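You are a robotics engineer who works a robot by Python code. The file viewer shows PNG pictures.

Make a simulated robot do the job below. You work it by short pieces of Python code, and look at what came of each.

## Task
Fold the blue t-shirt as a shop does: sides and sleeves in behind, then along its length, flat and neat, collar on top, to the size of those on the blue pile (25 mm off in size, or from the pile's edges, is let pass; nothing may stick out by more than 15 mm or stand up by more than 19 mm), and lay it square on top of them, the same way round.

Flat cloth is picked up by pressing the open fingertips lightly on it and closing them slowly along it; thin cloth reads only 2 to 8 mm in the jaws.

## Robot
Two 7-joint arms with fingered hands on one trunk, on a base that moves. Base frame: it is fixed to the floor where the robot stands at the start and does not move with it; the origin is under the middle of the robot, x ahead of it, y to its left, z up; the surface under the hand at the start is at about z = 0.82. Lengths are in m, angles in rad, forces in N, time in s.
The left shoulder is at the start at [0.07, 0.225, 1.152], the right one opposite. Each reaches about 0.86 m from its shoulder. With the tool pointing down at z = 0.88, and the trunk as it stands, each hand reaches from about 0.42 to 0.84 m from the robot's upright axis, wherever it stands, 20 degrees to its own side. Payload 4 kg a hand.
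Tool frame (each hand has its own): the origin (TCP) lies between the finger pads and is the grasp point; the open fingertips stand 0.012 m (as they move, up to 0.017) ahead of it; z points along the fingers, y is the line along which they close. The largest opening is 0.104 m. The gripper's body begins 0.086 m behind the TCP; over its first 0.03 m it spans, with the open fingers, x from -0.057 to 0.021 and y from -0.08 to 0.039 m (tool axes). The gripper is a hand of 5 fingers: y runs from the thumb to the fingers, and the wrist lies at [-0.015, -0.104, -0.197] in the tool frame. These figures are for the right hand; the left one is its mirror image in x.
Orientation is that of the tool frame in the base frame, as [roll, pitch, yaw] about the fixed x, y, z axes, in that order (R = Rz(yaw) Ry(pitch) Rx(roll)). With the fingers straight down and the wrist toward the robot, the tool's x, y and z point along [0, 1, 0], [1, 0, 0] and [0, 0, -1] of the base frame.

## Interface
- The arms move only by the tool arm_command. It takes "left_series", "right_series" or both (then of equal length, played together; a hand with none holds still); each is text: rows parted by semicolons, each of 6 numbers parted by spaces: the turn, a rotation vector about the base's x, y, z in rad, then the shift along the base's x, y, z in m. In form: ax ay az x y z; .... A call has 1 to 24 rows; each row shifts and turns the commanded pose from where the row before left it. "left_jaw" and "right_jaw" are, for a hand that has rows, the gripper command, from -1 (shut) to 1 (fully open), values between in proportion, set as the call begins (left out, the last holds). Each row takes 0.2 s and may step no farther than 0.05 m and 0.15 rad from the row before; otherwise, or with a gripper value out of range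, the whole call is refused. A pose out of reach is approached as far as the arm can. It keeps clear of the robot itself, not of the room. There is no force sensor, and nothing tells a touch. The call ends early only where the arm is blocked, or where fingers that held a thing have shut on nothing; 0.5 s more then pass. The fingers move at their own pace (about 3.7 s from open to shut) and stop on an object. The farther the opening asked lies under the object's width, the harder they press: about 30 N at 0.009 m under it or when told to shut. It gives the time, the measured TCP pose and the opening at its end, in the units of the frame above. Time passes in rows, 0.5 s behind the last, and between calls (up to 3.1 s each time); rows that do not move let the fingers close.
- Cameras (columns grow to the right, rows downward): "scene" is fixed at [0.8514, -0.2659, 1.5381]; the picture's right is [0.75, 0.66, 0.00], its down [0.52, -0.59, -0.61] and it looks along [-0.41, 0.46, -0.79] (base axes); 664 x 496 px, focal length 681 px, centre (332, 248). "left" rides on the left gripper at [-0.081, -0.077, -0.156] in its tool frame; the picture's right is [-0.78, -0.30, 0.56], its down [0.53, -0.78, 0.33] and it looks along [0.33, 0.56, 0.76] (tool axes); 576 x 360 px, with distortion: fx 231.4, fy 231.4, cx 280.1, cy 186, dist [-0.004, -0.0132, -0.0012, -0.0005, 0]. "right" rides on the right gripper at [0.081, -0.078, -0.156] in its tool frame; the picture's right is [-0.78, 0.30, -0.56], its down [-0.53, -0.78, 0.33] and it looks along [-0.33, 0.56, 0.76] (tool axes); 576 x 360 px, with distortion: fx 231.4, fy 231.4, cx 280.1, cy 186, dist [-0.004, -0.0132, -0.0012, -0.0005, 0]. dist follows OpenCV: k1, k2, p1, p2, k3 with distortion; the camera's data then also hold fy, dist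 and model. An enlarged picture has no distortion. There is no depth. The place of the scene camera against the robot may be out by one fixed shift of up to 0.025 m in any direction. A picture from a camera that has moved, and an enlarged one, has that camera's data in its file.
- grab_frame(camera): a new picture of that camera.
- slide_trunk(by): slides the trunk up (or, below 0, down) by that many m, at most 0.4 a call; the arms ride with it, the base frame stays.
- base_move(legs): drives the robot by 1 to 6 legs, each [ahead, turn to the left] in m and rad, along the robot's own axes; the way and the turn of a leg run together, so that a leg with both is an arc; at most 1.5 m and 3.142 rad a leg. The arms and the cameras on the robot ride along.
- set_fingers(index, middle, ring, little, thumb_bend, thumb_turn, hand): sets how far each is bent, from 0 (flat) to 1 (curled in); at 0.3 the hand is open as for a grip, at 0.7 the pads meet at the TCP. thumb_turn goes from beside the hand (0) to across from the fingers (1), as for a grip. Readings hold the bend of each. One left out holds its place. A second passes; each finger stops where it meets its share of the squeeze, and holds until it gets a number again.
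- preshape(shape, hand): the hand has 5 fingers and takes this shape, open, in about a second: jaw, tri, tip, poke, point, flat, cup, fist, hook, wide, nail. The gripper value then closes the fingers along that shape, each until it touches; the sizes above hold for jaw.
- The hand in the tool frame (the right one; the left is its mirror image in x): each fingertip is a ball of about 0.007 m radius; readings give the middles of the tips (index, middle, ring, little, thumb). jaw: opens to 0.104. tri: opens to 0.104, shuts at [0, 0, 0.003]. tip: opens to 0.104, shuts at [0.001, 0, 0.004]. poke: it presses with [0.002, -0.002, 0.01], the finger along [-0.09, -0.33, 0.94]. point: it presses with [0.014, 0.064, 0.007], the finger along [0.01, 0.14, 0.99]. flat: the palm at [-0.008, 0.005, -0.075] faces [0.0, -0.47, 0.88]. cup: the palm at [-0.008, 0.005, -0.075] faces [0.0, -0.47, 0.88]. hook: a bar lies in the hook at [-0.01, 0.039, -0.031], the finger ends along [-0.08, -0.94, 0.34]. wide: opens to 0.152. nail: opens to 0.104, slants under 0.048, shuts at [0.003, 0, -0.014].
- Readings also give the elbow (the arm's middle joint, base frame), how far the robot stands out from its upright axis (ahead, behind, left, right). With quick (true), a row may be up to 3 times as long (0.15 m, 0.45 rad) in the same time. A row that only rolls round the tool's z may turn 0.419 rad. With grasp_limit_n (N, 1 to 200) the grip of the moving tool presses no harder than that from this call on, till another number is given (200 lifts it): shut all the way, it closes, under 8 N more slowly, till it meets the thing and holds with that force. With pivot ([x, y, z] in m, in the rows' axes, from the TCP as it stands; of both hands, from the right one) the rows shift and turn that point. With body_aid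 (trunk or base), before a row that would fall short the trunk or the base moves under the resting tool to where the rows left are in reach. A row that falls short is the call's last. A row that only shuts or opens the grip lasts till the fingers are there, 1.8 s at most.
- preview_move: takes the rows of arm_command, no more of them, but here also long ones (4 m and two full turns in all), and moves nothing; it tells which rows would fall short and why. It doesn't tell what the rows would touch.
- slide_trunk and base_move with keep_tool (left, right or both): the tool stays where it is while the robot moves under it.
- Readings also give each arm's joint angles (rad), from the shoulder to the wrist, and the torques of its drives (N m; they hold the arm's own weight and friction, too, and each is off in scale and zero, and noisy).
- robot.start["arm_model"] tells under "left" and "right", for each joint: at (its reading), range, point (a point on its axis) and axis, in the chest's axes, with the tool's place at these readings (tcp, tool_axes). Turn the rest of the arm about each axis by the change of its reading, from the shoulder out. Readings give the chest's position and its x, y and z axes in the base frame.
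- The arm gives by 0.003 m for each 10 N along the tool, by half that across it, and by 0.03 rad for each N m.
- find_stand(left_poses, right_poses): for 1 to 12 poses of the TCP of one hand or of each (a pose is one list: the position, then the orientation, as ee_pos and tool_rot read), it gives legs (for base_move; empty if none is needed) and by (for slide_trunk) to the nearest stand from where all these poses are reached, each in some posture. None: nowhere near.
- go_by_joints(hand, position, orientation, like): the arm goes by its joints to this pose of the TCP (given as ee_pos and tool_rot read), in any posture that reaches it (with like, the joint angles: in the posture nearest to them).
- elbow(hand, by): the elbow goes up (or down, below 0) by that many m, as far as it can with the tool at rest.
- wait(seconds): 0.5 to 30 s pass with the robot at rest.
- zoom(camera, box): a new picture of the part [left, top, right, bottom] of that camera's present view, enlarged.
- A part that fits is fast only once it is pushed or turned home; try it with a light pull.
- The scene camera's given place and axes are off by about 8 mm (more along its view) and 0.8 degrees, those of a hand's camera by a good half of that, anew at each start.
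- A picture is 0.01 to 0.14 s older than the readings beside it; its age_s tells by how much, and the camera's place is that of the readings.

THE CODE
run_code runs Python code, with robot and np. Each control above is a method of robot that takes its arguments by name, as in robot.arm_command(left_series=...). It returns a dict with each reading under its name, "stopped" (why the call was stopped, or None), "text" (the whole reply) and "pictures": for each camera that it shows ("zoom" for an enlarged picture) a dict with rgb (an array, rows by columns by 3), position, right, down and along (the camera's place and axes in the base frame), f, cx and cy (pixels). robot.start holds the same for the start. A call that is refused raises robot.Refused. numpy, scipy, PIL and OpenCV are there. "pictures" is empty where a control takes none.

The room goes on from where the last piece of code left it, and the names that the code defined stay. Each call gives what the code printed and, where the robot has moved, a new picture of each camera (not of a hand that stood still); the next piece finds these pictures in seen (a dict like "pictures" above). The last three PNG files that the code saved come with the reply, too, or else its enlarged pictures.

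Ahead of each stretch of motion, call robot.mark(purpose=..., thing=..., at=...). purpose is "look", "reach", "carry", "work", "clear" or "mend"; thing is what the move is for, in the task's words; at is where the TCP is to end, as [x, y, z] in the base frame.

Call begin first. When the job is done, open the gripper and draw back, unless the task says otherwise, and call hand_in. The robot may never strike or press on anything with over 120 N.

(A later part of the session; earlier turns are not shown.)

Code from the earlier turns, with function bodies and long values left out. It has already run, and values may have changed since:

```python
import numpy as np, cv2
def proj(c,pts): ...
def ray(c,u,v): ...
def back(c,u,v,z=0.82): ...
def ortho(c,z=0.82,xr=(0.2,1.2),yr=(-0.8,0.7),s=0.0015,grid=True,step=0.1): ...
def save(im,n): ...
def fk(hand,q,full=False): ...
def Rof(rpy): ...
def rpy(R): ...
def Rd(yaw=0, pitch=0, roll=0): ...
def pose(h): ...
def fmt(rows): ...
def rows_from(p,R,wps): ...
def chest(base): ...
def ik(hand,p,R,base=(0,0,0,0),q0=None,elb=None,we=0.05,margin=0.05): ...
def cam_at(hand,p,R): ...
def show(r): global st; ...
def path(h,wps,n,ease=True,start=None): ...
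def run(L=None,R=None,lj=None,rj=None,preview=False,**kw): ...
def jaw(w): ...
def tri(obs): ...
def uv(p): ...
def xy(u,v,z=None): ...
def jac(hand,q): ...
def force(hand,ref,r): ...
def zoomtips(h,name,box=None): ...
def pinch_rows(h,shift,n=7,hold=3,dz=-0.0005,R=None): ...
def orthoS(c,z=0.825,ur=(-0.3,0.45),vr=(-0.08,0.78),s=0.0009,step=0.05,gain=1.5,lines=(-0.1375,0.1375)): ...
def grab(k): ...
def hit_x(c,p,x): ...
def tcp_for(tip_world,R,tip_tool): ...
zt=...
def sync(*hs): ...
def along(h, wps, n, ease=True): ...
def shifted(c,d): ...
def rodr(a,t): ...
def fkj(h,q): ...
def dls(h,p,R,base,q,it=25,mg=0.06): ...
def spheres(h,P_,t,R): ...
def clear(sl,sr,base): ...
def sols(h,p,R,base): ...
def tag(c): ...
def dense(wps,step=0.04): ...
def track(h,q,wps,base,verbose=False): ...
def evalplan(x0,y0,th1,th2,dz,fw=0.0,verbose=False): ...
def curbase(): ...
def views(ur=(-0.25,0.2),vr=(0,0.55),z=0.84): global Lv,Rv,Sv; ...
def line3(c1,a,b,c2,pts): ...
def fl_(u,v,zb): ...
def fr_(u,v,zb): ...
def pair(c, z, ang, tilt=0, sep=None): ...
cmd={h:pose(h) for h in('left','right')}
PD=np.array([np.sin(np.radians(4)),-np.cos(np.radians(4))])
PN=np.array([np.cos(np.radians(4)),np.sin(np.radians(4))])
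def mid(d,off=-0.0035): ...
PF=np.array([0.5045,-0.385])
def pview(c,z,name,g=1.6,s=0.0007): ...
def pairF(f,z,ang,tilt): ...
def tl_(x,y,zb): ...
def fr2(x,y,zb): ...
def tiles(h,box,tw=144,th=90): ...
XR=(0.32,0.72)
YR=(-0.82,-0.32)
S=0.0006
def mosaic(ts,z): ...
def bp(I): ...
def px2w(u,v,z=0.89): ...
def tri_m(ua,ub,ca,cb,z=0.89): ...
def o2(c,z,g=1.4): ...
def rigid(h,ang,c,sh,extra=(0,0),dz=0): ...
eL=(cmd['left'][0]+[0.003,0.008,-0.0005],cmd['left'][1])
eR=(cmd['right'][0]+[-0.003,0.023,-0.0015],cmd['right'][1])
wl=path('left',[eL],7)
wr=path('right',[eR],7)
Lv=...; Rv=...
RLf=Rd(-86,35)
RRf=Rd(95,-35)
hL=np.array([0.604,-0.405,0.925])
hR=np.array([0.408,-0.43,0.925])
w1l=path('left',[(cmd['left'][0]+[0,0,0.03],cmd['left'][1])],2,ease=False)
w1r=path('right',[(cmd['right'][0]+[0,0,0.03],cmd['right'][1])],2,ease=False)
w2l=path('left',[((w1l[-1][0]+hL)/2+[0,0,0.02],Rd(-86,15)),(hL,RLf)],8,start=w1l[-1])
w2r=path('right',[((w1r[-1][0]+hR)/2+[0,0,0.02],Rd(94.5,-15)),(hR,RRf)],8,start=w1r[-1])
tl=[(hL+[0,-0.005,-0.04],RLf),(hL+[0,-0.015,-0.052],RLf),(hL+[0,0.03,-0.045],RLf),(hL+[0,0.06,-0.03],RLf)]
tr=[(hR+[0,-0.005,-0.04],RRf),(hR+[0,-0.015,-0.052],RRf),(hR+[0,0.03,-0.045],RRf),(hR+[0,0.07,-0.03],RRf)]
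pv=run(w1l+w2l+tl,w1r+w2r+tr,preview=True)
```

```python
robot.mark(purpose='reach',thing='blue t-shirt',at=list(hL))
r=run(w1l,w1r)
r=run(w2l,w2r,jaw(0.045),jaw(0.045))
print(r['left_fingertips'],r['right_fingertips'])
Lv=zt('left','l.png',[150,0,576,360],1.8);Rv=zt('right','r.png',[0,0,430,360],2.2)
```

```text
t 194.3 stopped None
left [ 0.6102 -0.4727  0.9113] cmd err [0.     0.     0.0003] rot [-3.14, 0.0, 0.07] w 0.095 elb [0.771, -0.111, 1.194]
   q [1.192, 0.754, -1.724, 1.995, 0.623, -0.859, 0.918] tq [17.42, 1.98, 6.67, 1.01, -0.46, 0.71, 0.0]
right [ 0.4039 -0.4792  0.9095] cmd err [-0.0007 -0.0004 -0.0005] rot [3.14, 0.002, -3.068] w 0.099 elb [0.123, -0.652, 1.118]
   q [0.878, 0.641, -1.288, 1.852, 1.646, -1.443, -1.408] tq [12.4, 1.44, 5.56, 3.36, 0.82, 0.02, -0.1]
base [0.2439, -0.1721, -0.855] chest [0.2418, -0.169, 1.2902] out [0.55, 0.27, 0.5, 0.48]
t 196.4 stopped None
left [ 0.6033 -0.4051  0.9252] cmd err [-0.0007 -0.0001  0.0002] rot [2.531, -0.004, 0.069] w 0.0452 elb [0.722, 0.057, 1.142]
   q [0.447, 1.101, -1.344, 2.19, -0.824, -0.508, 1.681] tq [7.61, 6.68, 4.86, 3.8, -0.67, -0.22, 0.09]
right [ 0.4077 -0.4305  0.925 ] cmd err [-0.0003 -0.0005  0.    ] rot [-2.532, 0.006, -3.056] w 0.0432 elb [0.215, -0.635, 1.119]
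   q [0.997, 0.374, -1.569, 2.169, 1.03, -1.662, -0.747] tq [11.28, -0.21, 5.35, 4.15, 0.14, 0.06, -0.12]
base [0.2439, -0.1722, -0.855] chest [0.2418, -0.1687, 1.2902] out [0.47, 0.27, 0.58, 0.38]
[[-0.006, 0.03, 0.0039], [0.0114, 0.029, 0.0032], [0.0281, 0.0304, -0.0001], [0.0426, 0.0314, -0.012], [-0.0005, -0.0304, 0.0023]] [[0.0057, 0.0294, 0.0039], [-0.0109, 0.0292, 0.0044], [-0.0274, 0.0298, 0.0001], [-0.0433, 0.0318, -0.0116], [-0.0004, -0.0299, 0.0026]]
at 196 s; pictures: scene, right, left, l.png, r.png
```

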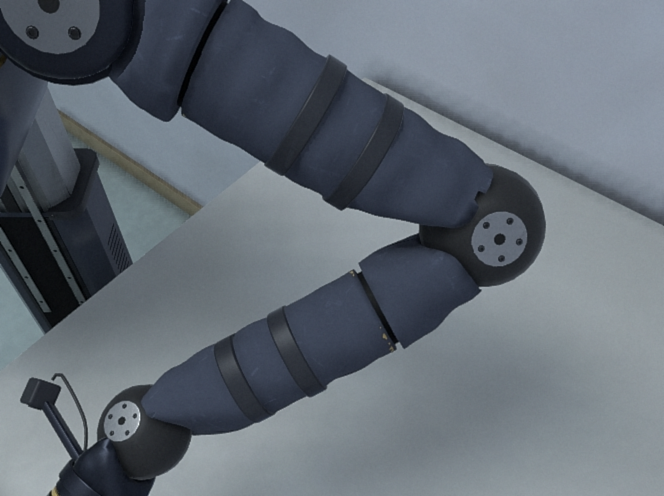

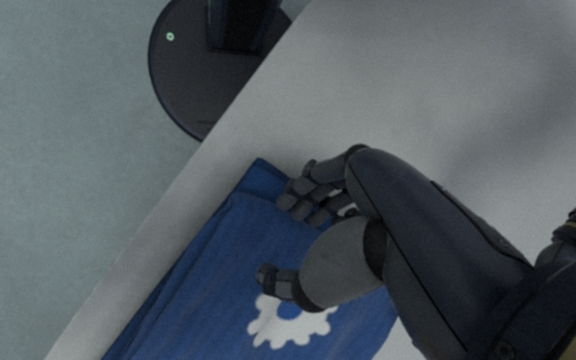

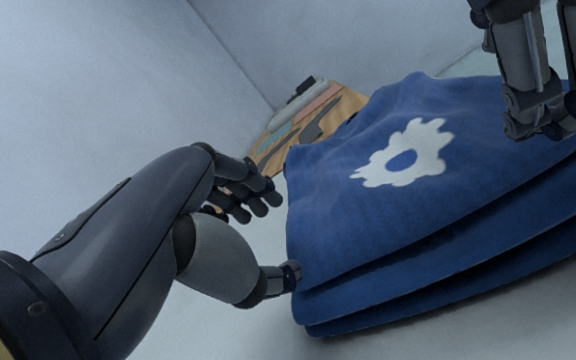

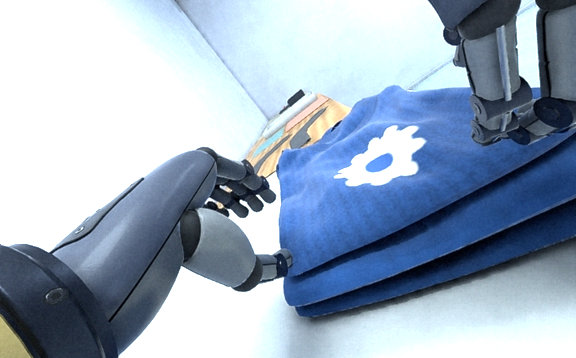

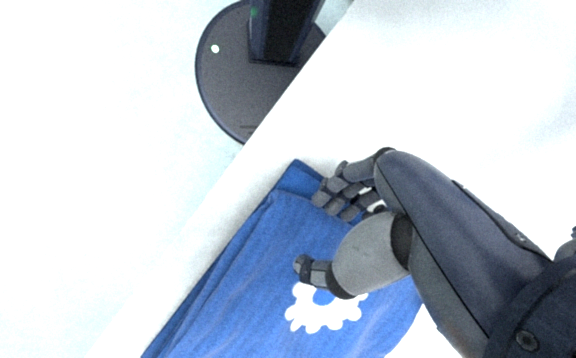

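```python
def vview(c,d,name,g=2.2,s=0.0004,offr=(0.16,-0.16),zr=(0.96,0.80)):
    o=np.arange(offr[0],offr[1],-s);zs=np.arange(zr[0],zr[1],-s);O_,Z_=np.meshgrid(o,zs)
    P=np.stack([PF[0]+PD[0]*d+PN[0]*O_,PF[1]+PD[1]*d+PN[1]*O_,Z_],-1)
    uv=np.nan_to_num(proj(c,P).astype(np.float32),nan=-10)
    im=np.clip(cv2.remap(np.ascontiguousarray(c['rgb']),uv[...,0],uv[...,1],cv2.INTER_CUBIC)*g,0,255).astype(np.uint8)
    for z in np.arange(0.82,0.95,0.02):
        r_=int((zr[0]-z)/s);cv2.line(im,(0,r_),(40,r_),(255,0,0),1);cv2.line(im,(im.shape[1]//2-20,r_),(im.shape[1]//2+20,r_),(255,0,0),1);cv2.putText(im,'%.2f'%z,(0,r_-2),0,0.4,(255,0,0),1)
    if name: save(im,name)
    return im
L1=zt('left','l.png',[280,110,576,350],2.2)
save(np.vstack([vview(L1,0.0,None),vview(L1,0.025,None)]),'p.png')
R1=zt('right','r.png',[180,140,400,360],2.4);pview(R1,0.875,'r.png',2.4)
print(L1['position'],R1['position'])
```

```text
[ 0.5117 -0.2582  1.0083] [ 0.3236 -0.4124  1.0977]
at 196 s; pictures: l.png, p.png, r.png
```

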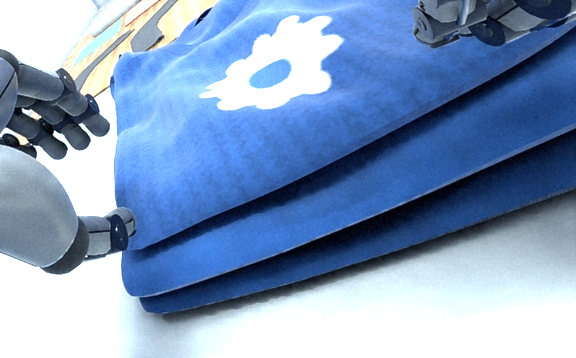

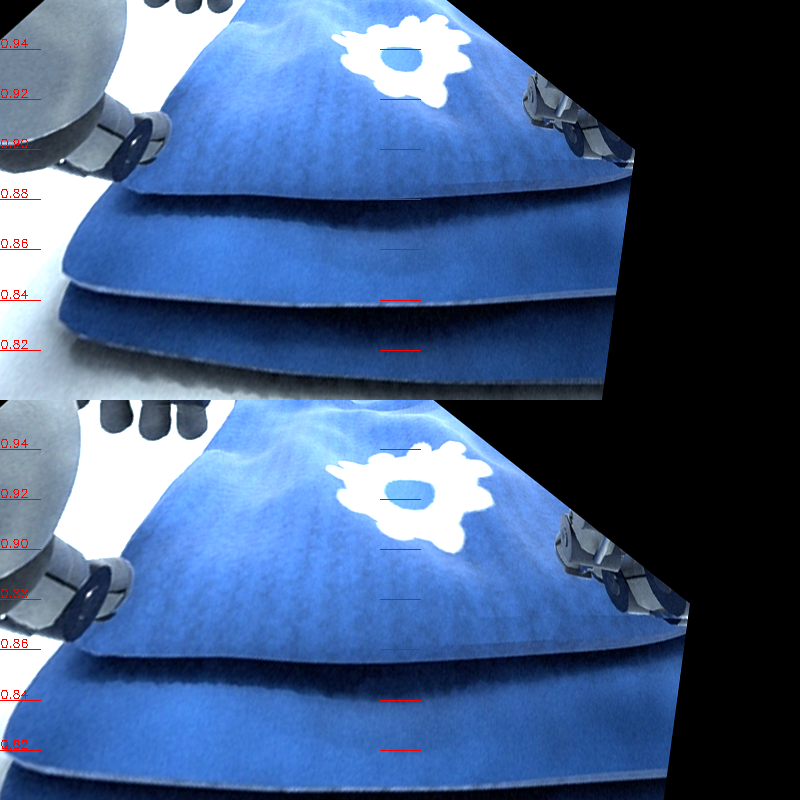

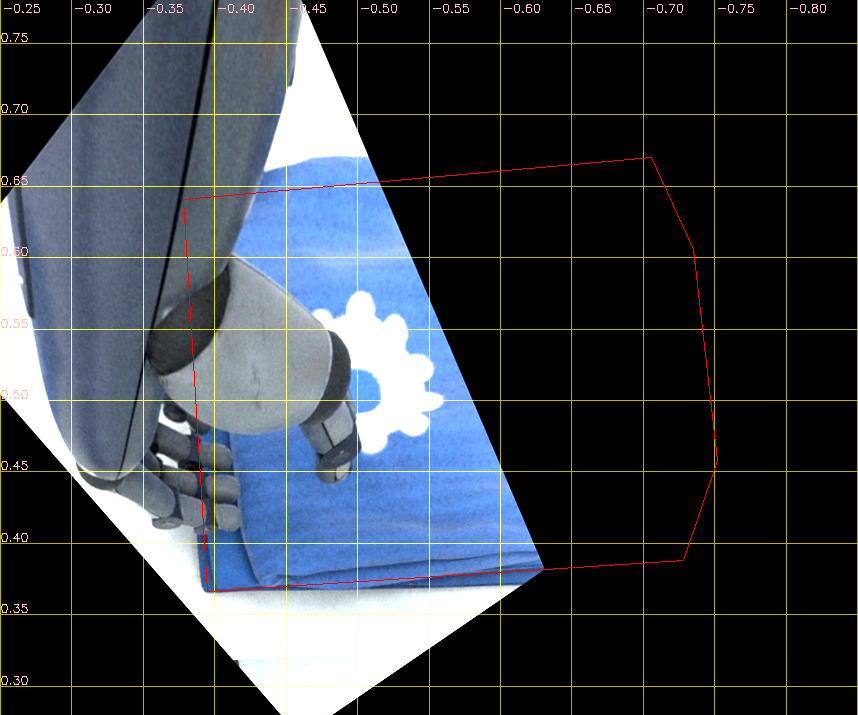

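```python
RRf=Rd(97,-35)
aL=tcp_for([0.600,-0.394+0.011,0.8648],RLf,[0,-0.030,0.0025]);aR=tcp_for([0.408,-0.4185+0.011,0.8648],RRf,[-0.003,0.0295,0.004])
print(aL,aR)
wl=path('left',[(aL+[0,0.004,0.012],RLf),(aL,RLf)],5);wr=path('right',[(aR+[0,0.004,0.012],RRf),(aR,RRf)],5)
pv=run(wl,wr,preview=True)
if 'every row' in pv['text']:
    robot.mark(purpose='reach',thing='blue t-shirt',at=list(aL))
    r=run(wl,wr)
    print(r['left_fingertips'],r['right_fingertips'])
    L1=zt('left','l.png',[200,110,576,350],2.2);R1=zt('right','r.png',[180,110,400,330],2.4)
```

```text
[ 0.6016 -0.4061  0.8841] [ 0.4077 -0.4296  0.885 ]
every row is in reach
left fingertips at the last pose, as now bent (base frame): [[0.597, -0.433, 0.898], [0.614, -0.431, 0.897], [0.631, -0.429, 0.901], [0.646, -0.422, 0.912], [0.6, -0.383, 0.864]]
right fingertips at the last pose, as now bent (base frame): [[0.398, -0.41, 0.865], [0.415, -0.408, 0.865], [0.431, -0.402, 0.868], [0.446, -0.392, 0.876], [0.41, -0.456, 0.9]]
t 197.9 stopped None
left [ 0.6012 -0.4053  0.8858] cmd err [-0.0004  0.0008  0.0017] rot [2.534, -0.004, 0.069] w 0.0446 elb [0.708, 0.055, 1.118]
   q [0.353, 1.031, -1.304, 2.072, -0.983, -0.473, 1.778] tq [7.14, 5.79, 3.02, 2.65, -0.29, -0.1, -0.14]
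right [ 0.407  -0.4295  0.8851] cmd err [-0.0007  0.0001  0.0001] rot [-2.529, 0.0, -3.018] w 0.0429 elb [0.208, -0.629, 1.106]
   q [0.949, 0.379, -1.641, 2.1, 0.948, -1.587, -0.817] tq [10.47, 0.19, 4.78, 4.15, 0.01, -0.08, -0.1]
base [0.2439, -0.1721, -0.855] chest [0.2414, -0.1679, 1.2903] out [0.46, 0.27, 0.57, 0.39]
[[-0.006, 0.03, 0.0039], [0.0114, 0.029, 0.0032], [0.0281, 0.0304, -0.0001], [0.0426, 0.0314, -0.012], [0.0001, -0.0288, 0.0028]] [[0.0055, 0.0283, 0.0045], [-0.0109, 0.0292, 0.0044], [-0.0274, 0.0298, 0.0001], [-0.0433, 0.0318, -0.0116], [-0.0004, -0.0299, 0.0026]]
at 198 s; pictures: scene, right, left, l.png, r.png
```

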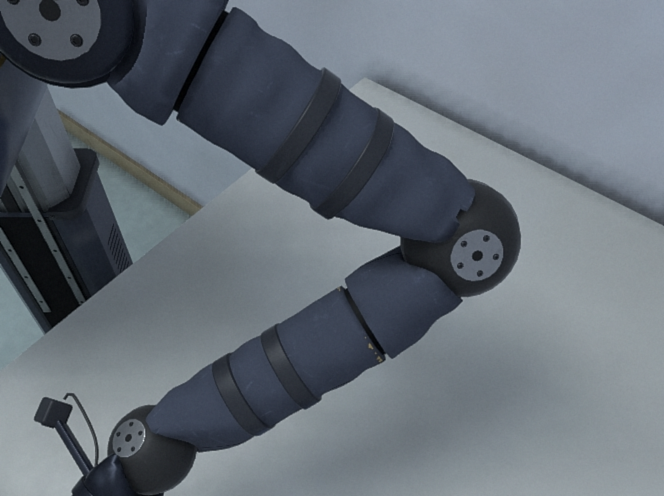

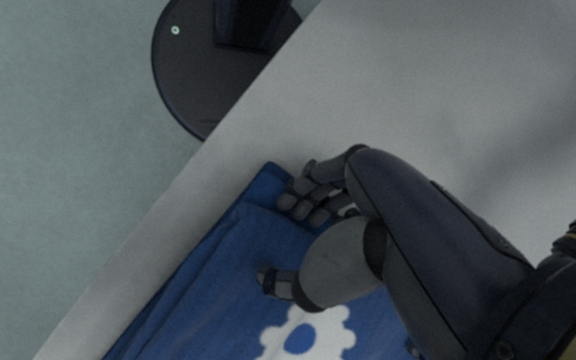

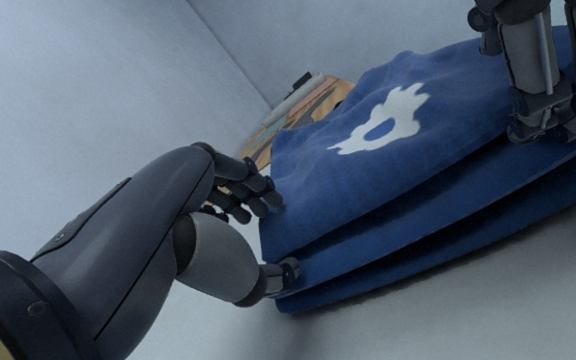

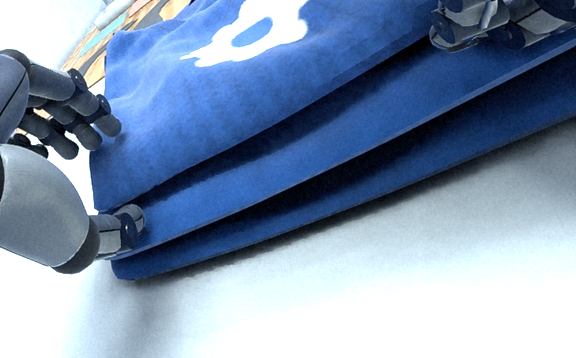

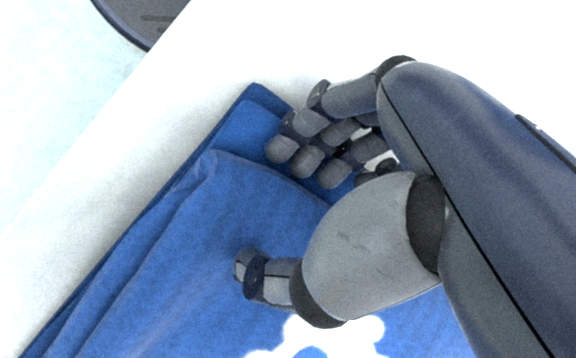

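```python
def scoop(h,up,n=6,hold=3):
    p,R=cmd[h];w=[]
    for i in range(n):
        f=(i+1)/n;w.append((p+np.r_[PD*0.016*f,-0.0103*f+up],R))
    return w+[w[-1]]*hold
wl=scoop('left',0.003);wr=scoop('right',0.0015)
robot.mark(purpose='reach',thing='blue t-shirt',at=list(wl[-1][0]))
r=run(wl,wr,-1,-1)
print(r['left_fingertips'],r['right_fingertips'])
L1=zt('left','l.png',[200,110,576,350],2.2);R1=zt('right','r.png',[180,110,400,330],2.4)
```

```text
t 200.6 stopped None
left [ 0.6022 -0.4224  0.8788] cmd err [-0.0005 -0.0004  0.002 ] rot [2.529, -0.006, 0.07] w 0.0 elb [0.707, 0.041, 1.106]
   q [0.375, 0.979, -1.304, 2.023, -0.96, -0.461, 1.758] tq [6.81, 5.92, 3.98, 1.83, -0.37, -0.26, -0.1]
right [ 0.4085 -0.4455  0.8767] cmd err [-0.0003  0.      0.0005] rot [-2.529, -0.001, -3.017] w 0.0 elb [0.199, -0.634, 1.109]
   q [0.953, 0.41, -1.641, 2.072, 0.948, -1.553, -0.866] tq [11.55, -0.31, 4.76, 3.97, -0.08, -0.21, -0.01]
base [0.2439, -0.1722, -0.855] chest [0.2415, -0.1682, 1.2902] out [0.46, 0.27, 0.56, 0.4]
[[-0.0056, 0.0049, 0.0047], [0.0119, 0.0039, 0.0044], [0.028, 0.0004, 0.0009], [0.0429, 0.0009, -0.0116], [0.0006, -0.0131, 0.0045]] [[0.0066, 0.0048, 0.0048], [-0.011, 0.0032, 0.0055], [-0.0283, 0.0012, 0.0008], [-0.0429, 0.0021, -0.0128], [0.0001, -0.0166, 0.0039]]
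at 201 s; pictures: scene, right, left, l.png, r.png
```

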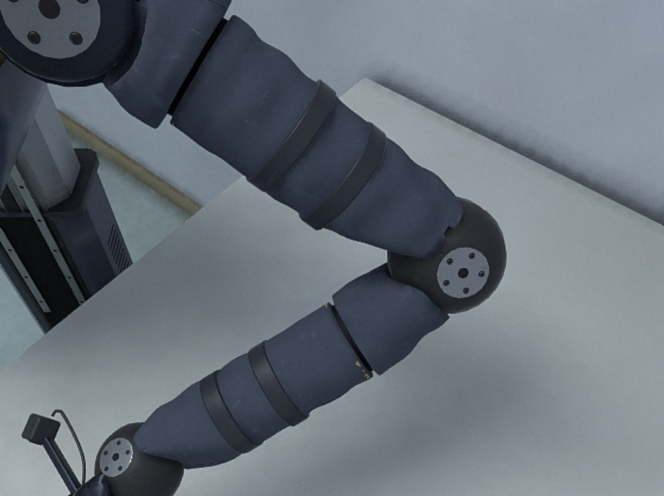

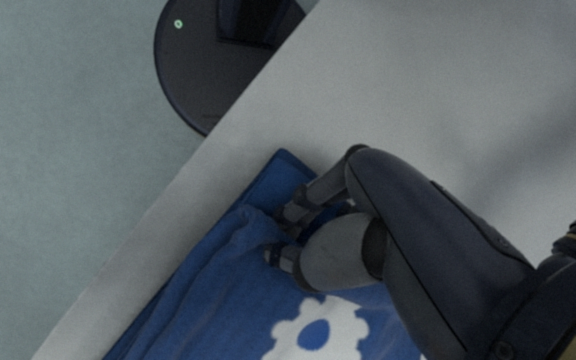

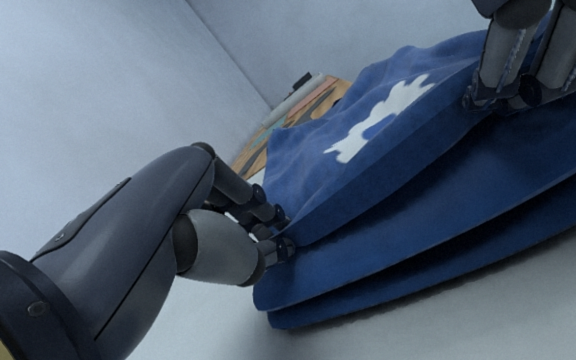

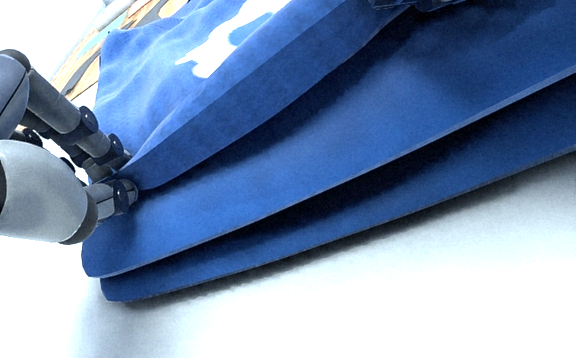

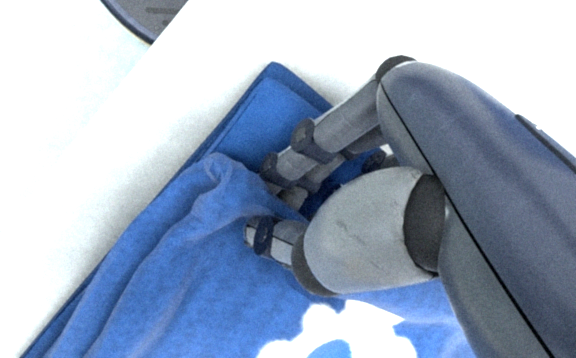

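```python
pl0,pr0=cmd['left'][0].copy(),cmd['right'][0].copy()
wl=along('left',[(pl0+[0.001,0.018,0.011],RLf),(pl0+[0.002,0.053,0.011],RLf)],8)
wr=along('right',[(pr0+[-0.001,0.021,0.011],RRf),(pr0+[-0.003,0.063,0.011],Rd(95,-35))],8)
pv=run(wl,wr,preview=True)
if 'every row' in pv['text']:
    robot.mark(purpose='carry',thing='blue t-shirt',at=list(wl[-1][0]))
    r=run(wl,wr)
    print(r['left_fingertips'],r['right_fingertips'])
    L1=zt('left','l.png',[200,30,576,350],2.2);R1=zt('right','r.png',[100,130,420,360],2.4);pview(R1,0.88,'p.png',2.4)
```

```text
every row is in reach
left fingertips at the last pose, as now bent (base frame): [[0.598, -0.377, 0.886], [0.619, -0.374, 0.887], [0.633, -0.368, 0.887], [0.647, -0.36, 0.898], [0.604, -0.362, 0.877]]
right fingertips at the last pose, as now bent (base frame): [[0.399, -0.383, 0.881], [0.415, -0.383, 0.881], [0.433, -0.381, 0.886], [0.447, -0.371, 0.897], [0.406, -0.397, 0.892]]
t 203.1 stopped None
left [ 0.604  -0.3692  0.888 ] cmd err [-0.0007 -0.0002  0.0002] rot [2.531, -0.006, 0.07] w 0.0 elb [0.706, 0.083, 1.139]
   q [0.264, 1.129, -1.276, 2.119, -1.162, -0.478, 1.937] tq [6.46, 6.97, 4.39, 3.02, -0.39, -0.39, -0.07]
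right [ 0.4058 -0.3834  0.8875] cmd err [-0.     -0.0009  0.0003] rot [-2.529, -0.002, -3.048] w 0.0 elb [0.235, -0.604, 1.089]
   q [0.906, 0.264, -1.665, 2.11, 0.904, -1.651, -0.674] tq [10.16, -2.03, 4.37, 4.92, 0.1, 0.01, 0.04]
base [0.2439, -0.1722, -0.855] chest [0.2419, -0.1687, 1.2904] out [0.42, 0.27, 0.59, 0.36]
[[-0.0069, 0.0051, 0.0057], [0.0139, 0.004, 0.0046], [0.028, 0.0004, 0.0009], [0.0429, 0.0009, -0.0116], [0.0002, -0.0119, 0.0039]] [[0.0066, 0.0048, 0.0048], [-0.0089, 0.0035, 0.0057], [-0.028, 0.0016, 0.0014], [-0.0429, 0.0021, -0.0128], [0.0004, -0.013, 0.0038]]
at 203 s; pictures: scene, right, left, l.png, r.png, p.png
```

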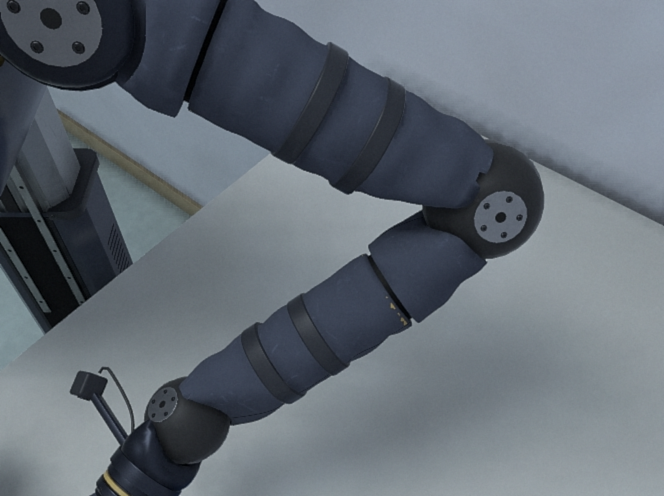

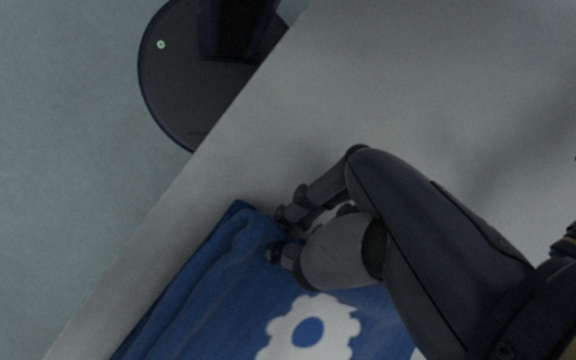

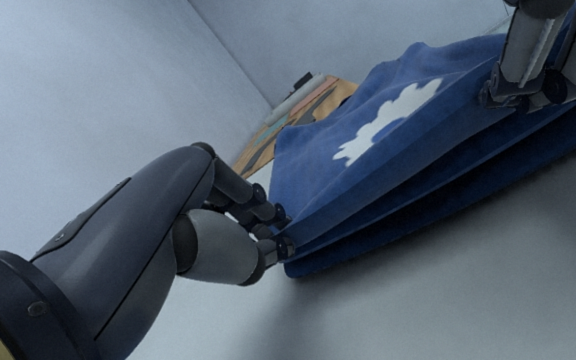

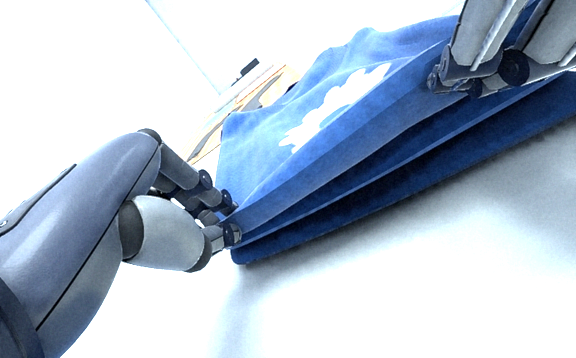

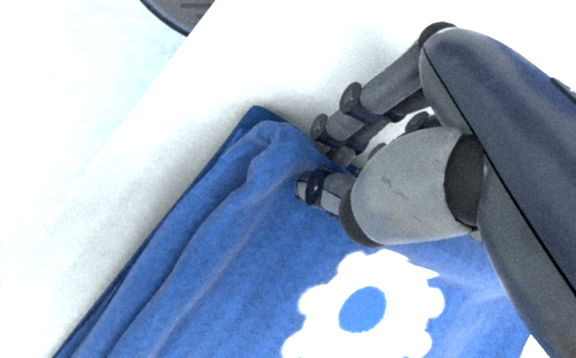

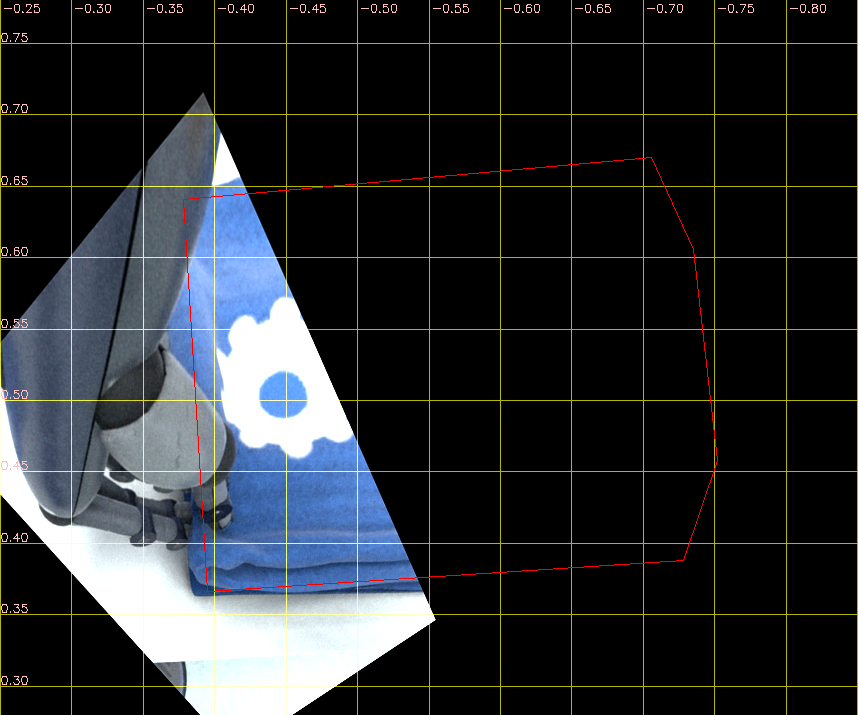

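```python
pl0,pr0=cmd['left'][0].copy(),cmd['right'][0].copy();RRf=cmd['right'][1]
wl=along('left',[(pl0+[0,0.004,-0.004],RLf),(pl0+[0,0.006,-0.004],RLf),(pl0+[0,0.02,0.004],RLf)],7,ease=False)
wr=along('right',[(pr0+[0,0.006,-0.002],RRf),(pr0+[0,0.009,-0.002],RRf),(pr0+[0,0.023,0.006],RRf)],7,ease=False)
hL=np.array([0.622,-0.575,1.0]);hR=np.array([0.42,-0.605,1.0])
wl2=path('left',[(pl0+[0,0.015,0.06],Rd(-86,28)),(np.r_[0.612,-0.46,0.995],Rd(-86,8)),(hL,Rd(-86,-8))],12,start=wl[-1])
wr2=path('right',[(pr0+[0,0.015,0.06],Rd(95,-28)),(np.r_[0.412,-0.48,0.995],Rd(94,-18)),(hR,Rd(94,-10))],12,start=wr[-1])
pv=run(wl+wl2,wr+wr2,preview=True)
if 'every row' in pv['text']:
    robot.mark(purpose='clear',thing='blue t-shirt',at=list(wl[-1][0]))
    r=run(wl,wr,jaw(0.05),jaw(0.05))
    robot.mark(purpose='reach',thing='blue t-shirt',at=list(hL))
    r=run(wl2,wr2)
    Lv=zt('left','l.png',[230,0,576,360],1.8);Rv=zt('right','r.png',[100,40,430,360],2.2);pview(Lv,0.88,'p.png')
```

```text
every row is in reach
left fingertips at the last pose, as now bent (base frame): [[0.615, -0.58, 0.994], [0.636, -0.578, 0.994], [0.65, -0.573, 0.999], [0.665, -0.575, 1.011], [0.621, -0.563, 0.997]]
right fingertips at the last pose, as now bent (base frame): [[0.412, -0.603, 0.994], [0.428, -0.602, 0.993], [0.447, -0.602, 0.998], [0.462, -0.599, 1.012], [0.42, -0.619, 0.998]]
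t 205.0 stopped None
left [ 0.604  -0.3494  0.8915] cmd err [-0.0007 -0.0004 -0.0003] rot [2.531, -0.004, 0.069] w 0.0498 elb [0.706, 0.096, 1.153]
   q [0.215, 1.185, -1.262, 2.149, -1.248, -0.49, 2.014] tq [5.18, 8.05, 3.83, 3.9, -0.56, -0.61, 0.02]
right [ 0.4058 -0.3602  0.8927] cmd err [-0.     -0.0007 -0.0005] rot [-2.529, -0.001, -3.05] w 0.0505 elb [0.25, -0.59, 1.083]
   q [0.888, 0.201, -1.674, 2.114, 0.895, -1.688, -0.616] tq [9.95, -2.3, 4.61, 4.41, 0.03, -0.02, -0.05]
base [0.2439, -0.1721, -0.855] chest [0.242, -0.1684, 1.2904] out [0.43, 0.27, 0.6, 0.34]
t 208.3 stopped None
left [ 0.6226 -0.5754  0.9994] cmd err [ 0.0006 -0.0004 -0.0006] rot [-3.004, 0.003, 0.067] w 0.0498 elb [0.75, -0.21, 1.221]
   q [1.335, 0.466, -1.503, 1.639, 1.089, -1.108, 0.583] tq [21.42, 1.09, 7.99, -0.84, -0.27, 0.75, -0.09]
right [ 0.4198 -0.6063  0.9994] cmd err [-0.0002 -0.0013 -0.0006] rot [-2.969, 0.0, -3.07] w 0.0505 elb [0.132, -0.676, 1.167]
   q [1.063, 0.672, -1.114, 1.716, 1.676, -1.721, -1.496] tq [14.84, 1.8, 6.17, 2.79, 0.64, -0.02, -0.03]
base [0.2439, -0.1722, -0.855] chest [0.2417, -0.1694, 1.2904] out [0.63, 0.27, 0.42, 0.5]
at 208 s; pictures: scene, right, left, l.png, r.png, p.png
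```

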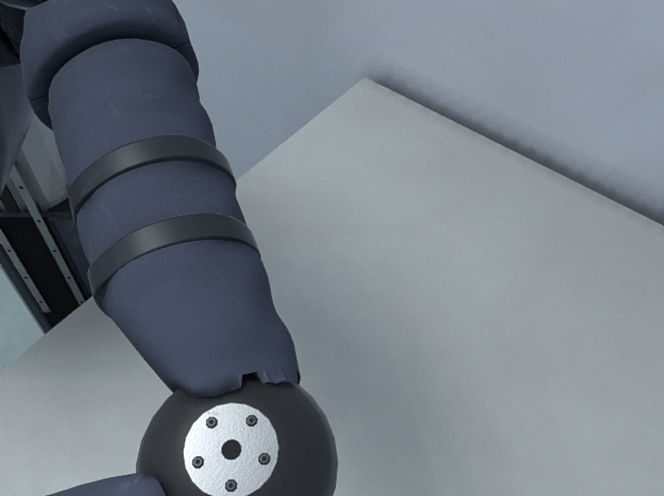

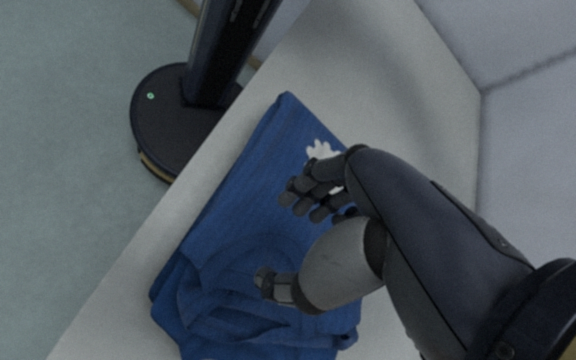

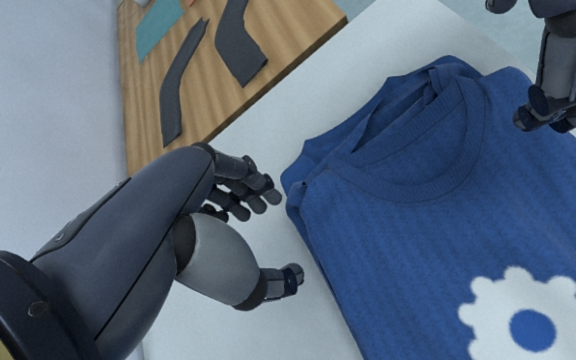

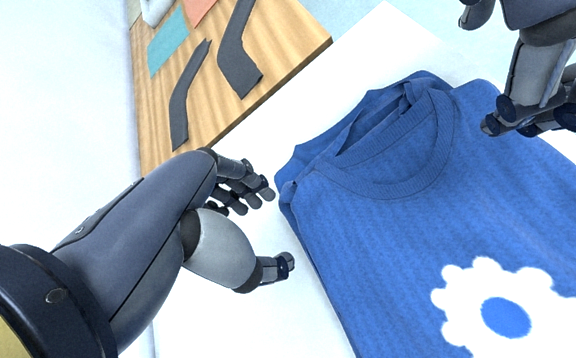

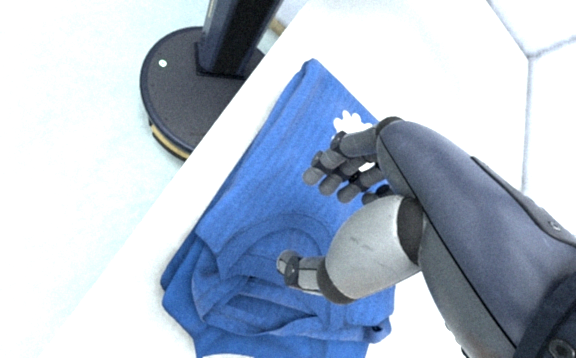

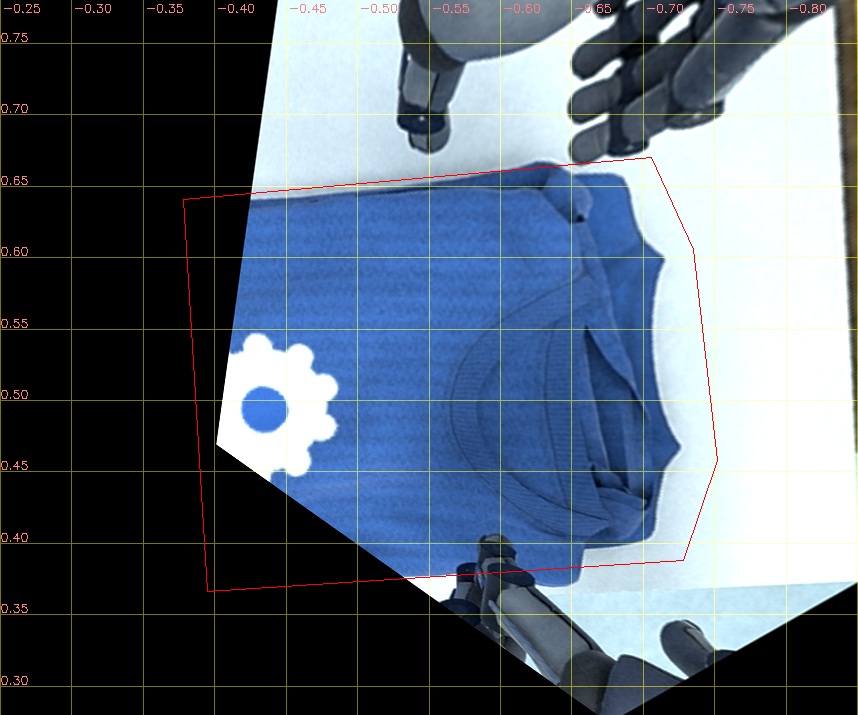

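```python
TL=tiles('left',[270,45,576,360]);TR=tiles('right',[140,80,380,360])
def gridm(I,g):
    im=np.clip(I*g,0,255).astype(np.uint8).copy()
    for x in np.arange(0.35,0.71,0.05):
        r_=int(round((XR[1]-x)/S));cv2.line(im,(0,r_),(15,r_),(255,0,0),1);cv2.putText(im,'%.2f'%x,(0,r_-2),0,0.4,(255,0,0),1)
    for y in np.arange(-0.35,-0.81,-0.05):
        r_=int(round((YR[1]-y)/S));cv2.line(im,(r_,0),(r_,15),(255,0,0),1);cv2.putText(im,'%.2f'%y,(r_+2,12),0,0.4,(255,0,0),1)
    o=np.array([[0.638,-0.378],[0.667,-0.700],[0.603,-0.731],[0.457,-0.746],[0.385,-0.722],[0.368,-0.395]])
    cv2.polylines(im,[np.stack([(YR[1]-o[:,1])/S,(XR[1]-o[:,0])/S],1).round().astype(np.int32)],True,(255,0,0),1)
    return im
A,X,Y=mosaic(TL,0.88);B,_,_=mosaic(TR,0.88)
save(gridm(A,2),'l.png');save(gridm(B,2.5),'r.png');print(TL[0]['position'],TR[0]['position'])
```

```text
[ 0.5385 -0.5254  1.1647] [ 0.3422 -0.6617  1.1672]
at 208 s; pictures: l.png, r.png
```

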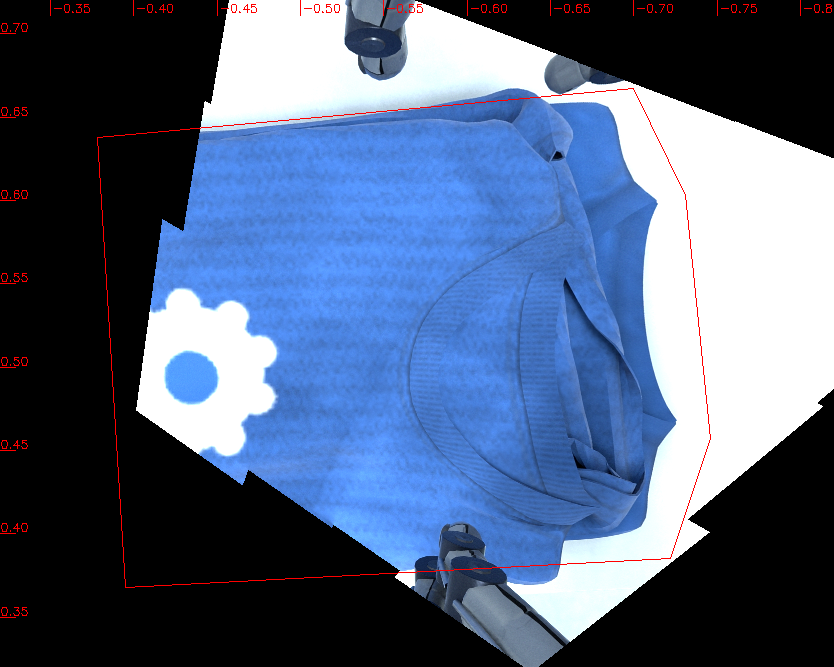

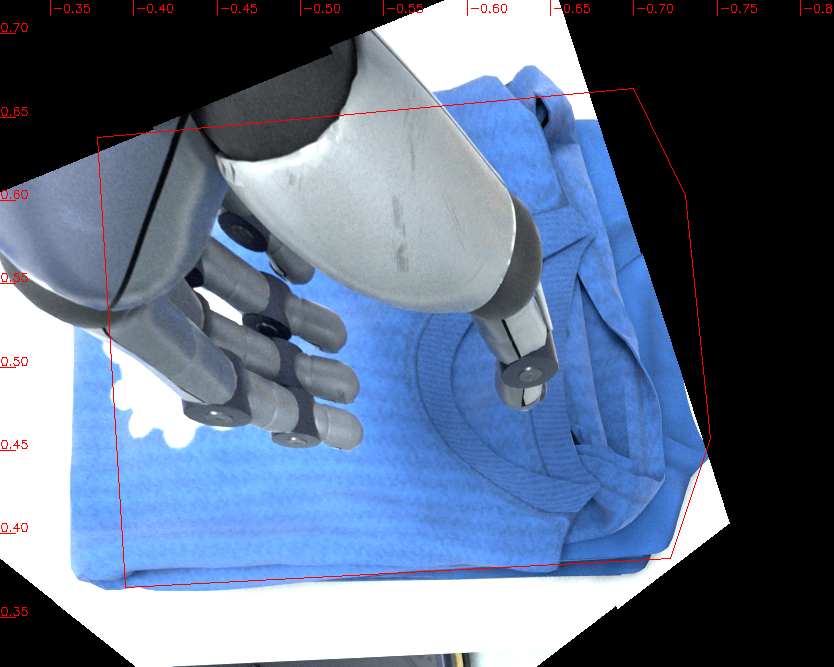

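```python
L1=zt('left','l.png',[265,135,385,245],2.0)
R1=zt('right','r.png',[280,285,380,360],2.6)
L2=zt('left','l2.png',[380,40,560,150],2.0)
for n,ua,ub in [('hem hole',(556,156),(542,112)),('far sh',(515,122),(490,77)),('hem corner',(520,90),(530,67)),('far tip',(574,228),(575,212)),('near tip',(598,507),(599,487)),('near sh',(557,578),(558,570)),('hem near',(643,487),(664,480)),('neck',(409,385),(416,375)),('backneck',(565,280),(577,272))]:
    print(n,*tri_m(ua,ub,TL[0],TR[0],0.88))
```

```text
hem hole [ 0.6201 -0.6444  0.9072] 0.006563133976413226
far sh [ 0.6355 -0.6185  0.9121] 0.0025549412488493416
hem corner [ 0.667  -0.6347  0.8861] 0.010858585060968803
far tip [ 0.5834 -0.6629  0.8881] 0.005221291997291926
near tip [ 0.4223 -0.6758  0.8915] 0.006916182961597102
near sh [ 0.3766 -0.6536  0.8843] 0.003180169796862448
hem near [ 0.4291 -0.7136  0.8774] 0.012257008942114338
neck [ 0.4914 -0.5678  0.8832] 0.006796046037241194
backneck [ 0.5541 -0.6631  0.8794] 0.007978766543930321
at 208 s; pictures: l.png, r.png, l2.png
```

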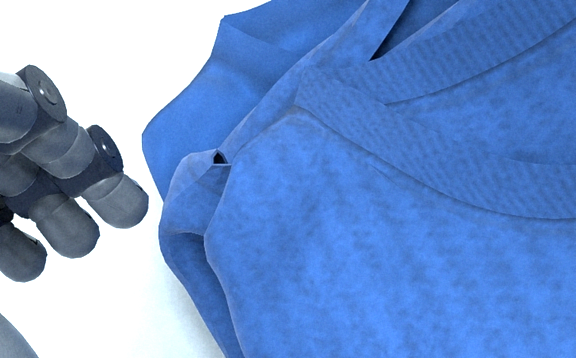

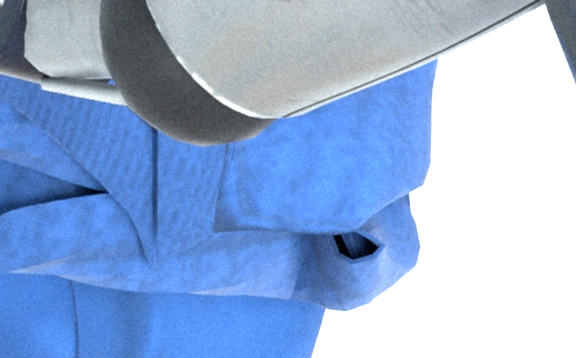

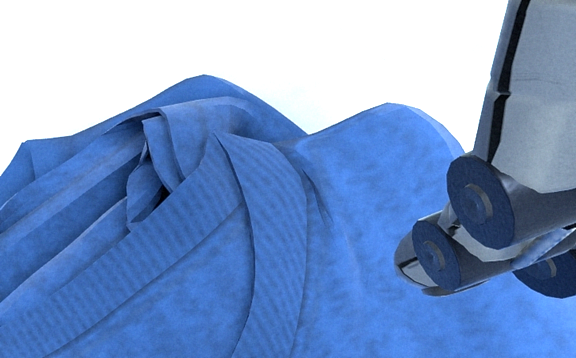

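```python
RLp=Rd(-88,0);RRp=Rd(92,0)
gL=np.array([0.604,-0.578]);gR=np.array([0.407,-0.593])
wl=along('left',[(np.r_[gL+[0.004,0.006],0.95],Rd(-88,-2)),(np.r_[gL+[0,0.004],0.915],RLp)],5)
wr=along('right',[(np.r_[gR+[0.003,0.0],0.95],Rd(92,-3)),(np.r_[gR,0.915],RRp)],5)
for z,dy in ((0.904,0.003),(0.895,0.002),(0.889,0.001),(0.885,0)):
    wl.append((np.r_[gL+[0,dy],z],RLp));wr.append((np.r_[gR,z],RRp))
tl=[(np.r_[gL+[0.015,-0.11],0.883],Rd(-86,0))];tr=[(np.r_[gR+[0.012,-0.11],0.883],Rd(94,0))]
pv=run(wl+tl,wr+tr,preview=True)
if 'every row' in pv['text']:
    robot.mark(purpose='reach',thing='blue t-shirt',at=list(wl[-1][0]))
    r=run(wl,wr,jaw(0.06),jaw(0.06))
    print(r['left_fingertips'],r['right_fingertips'])
    Lv=zt('left','l.png',[200,0,576,300],2.0);Rv=zt('right','r.png',[100,100,430,360],2.4);pview(Lv,0.88,'p.png',2)
```

```text
every row is in reach
left fingertips at the last pose, as now bent (base frame): [[0.615, -0.721, 0.879], [0.632, -0.72, 0.88], [0.649, -0.719, 0.883], [0.663, -0.719, 0.895], [0.617, -0.655, 0.88]]
right fingertips at the last pose, as now bent (base frame): [[0.41, -0.672, 0.879], [0.427, -0.671, 0.879], [0.443, -0.669, 0.883], [0.458, -0.667, 0.895], [0.421, -0.737, 0.88]]
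t 210.6 stopped None
left [ 0.6042 -0.5782  0.8852] cmd err [ 0.0002 -0.0002  0.0002] rot [-3.14, 0.0, 0.035] w 0.0591 elb [0.732, -0.194, 1.152]
   q [1.1, 0.456, -1.576, 1.585, 0.744, -0.827, 0.679] tq [18.95, 0.98, 7.08, 1.03, -0.42, 0.51, 0.1]
right [ 0.4073 -0.5936  0.8845] cmd err [ 0.0003 -0.0006 -0.0005] rot [3.14, 0.0, -3.105] w 0.0587 elb [0.121, -0.653, 1.12]
   q [0.869, 0.648, -1.162, 1.497, 1.676, -1.576, -1.728] tq [14.26, 3.4, 5.4, 3.82, 0.79, -0.12, -0.02]
base [0.2439, -0.1721, -0.855] chest [0.2416, -0.1687, 1.2904] out [0.62, 0.27, 0.42, 0.49]
[[-0.0063, 0.037, 0.0041], [0.0113, 0.0364, 0.003], [0.0281, 0.0376, 0.0002], [0.0422, 0.0398, -0.0121], [-0.0003, -0.0383, 0.0025]] [[0.0064, 0.0377, 0.0047], [-0.0117, 0.0363, 0.003], [-0.0268, 0.0384, 0.0002], [-0.0435, 0.0402, -0.0112], [-0.0001, -0.0377, 0.0029]]
at 211 s; pictures: scene, right, left, l.png, r.png, p.png
```

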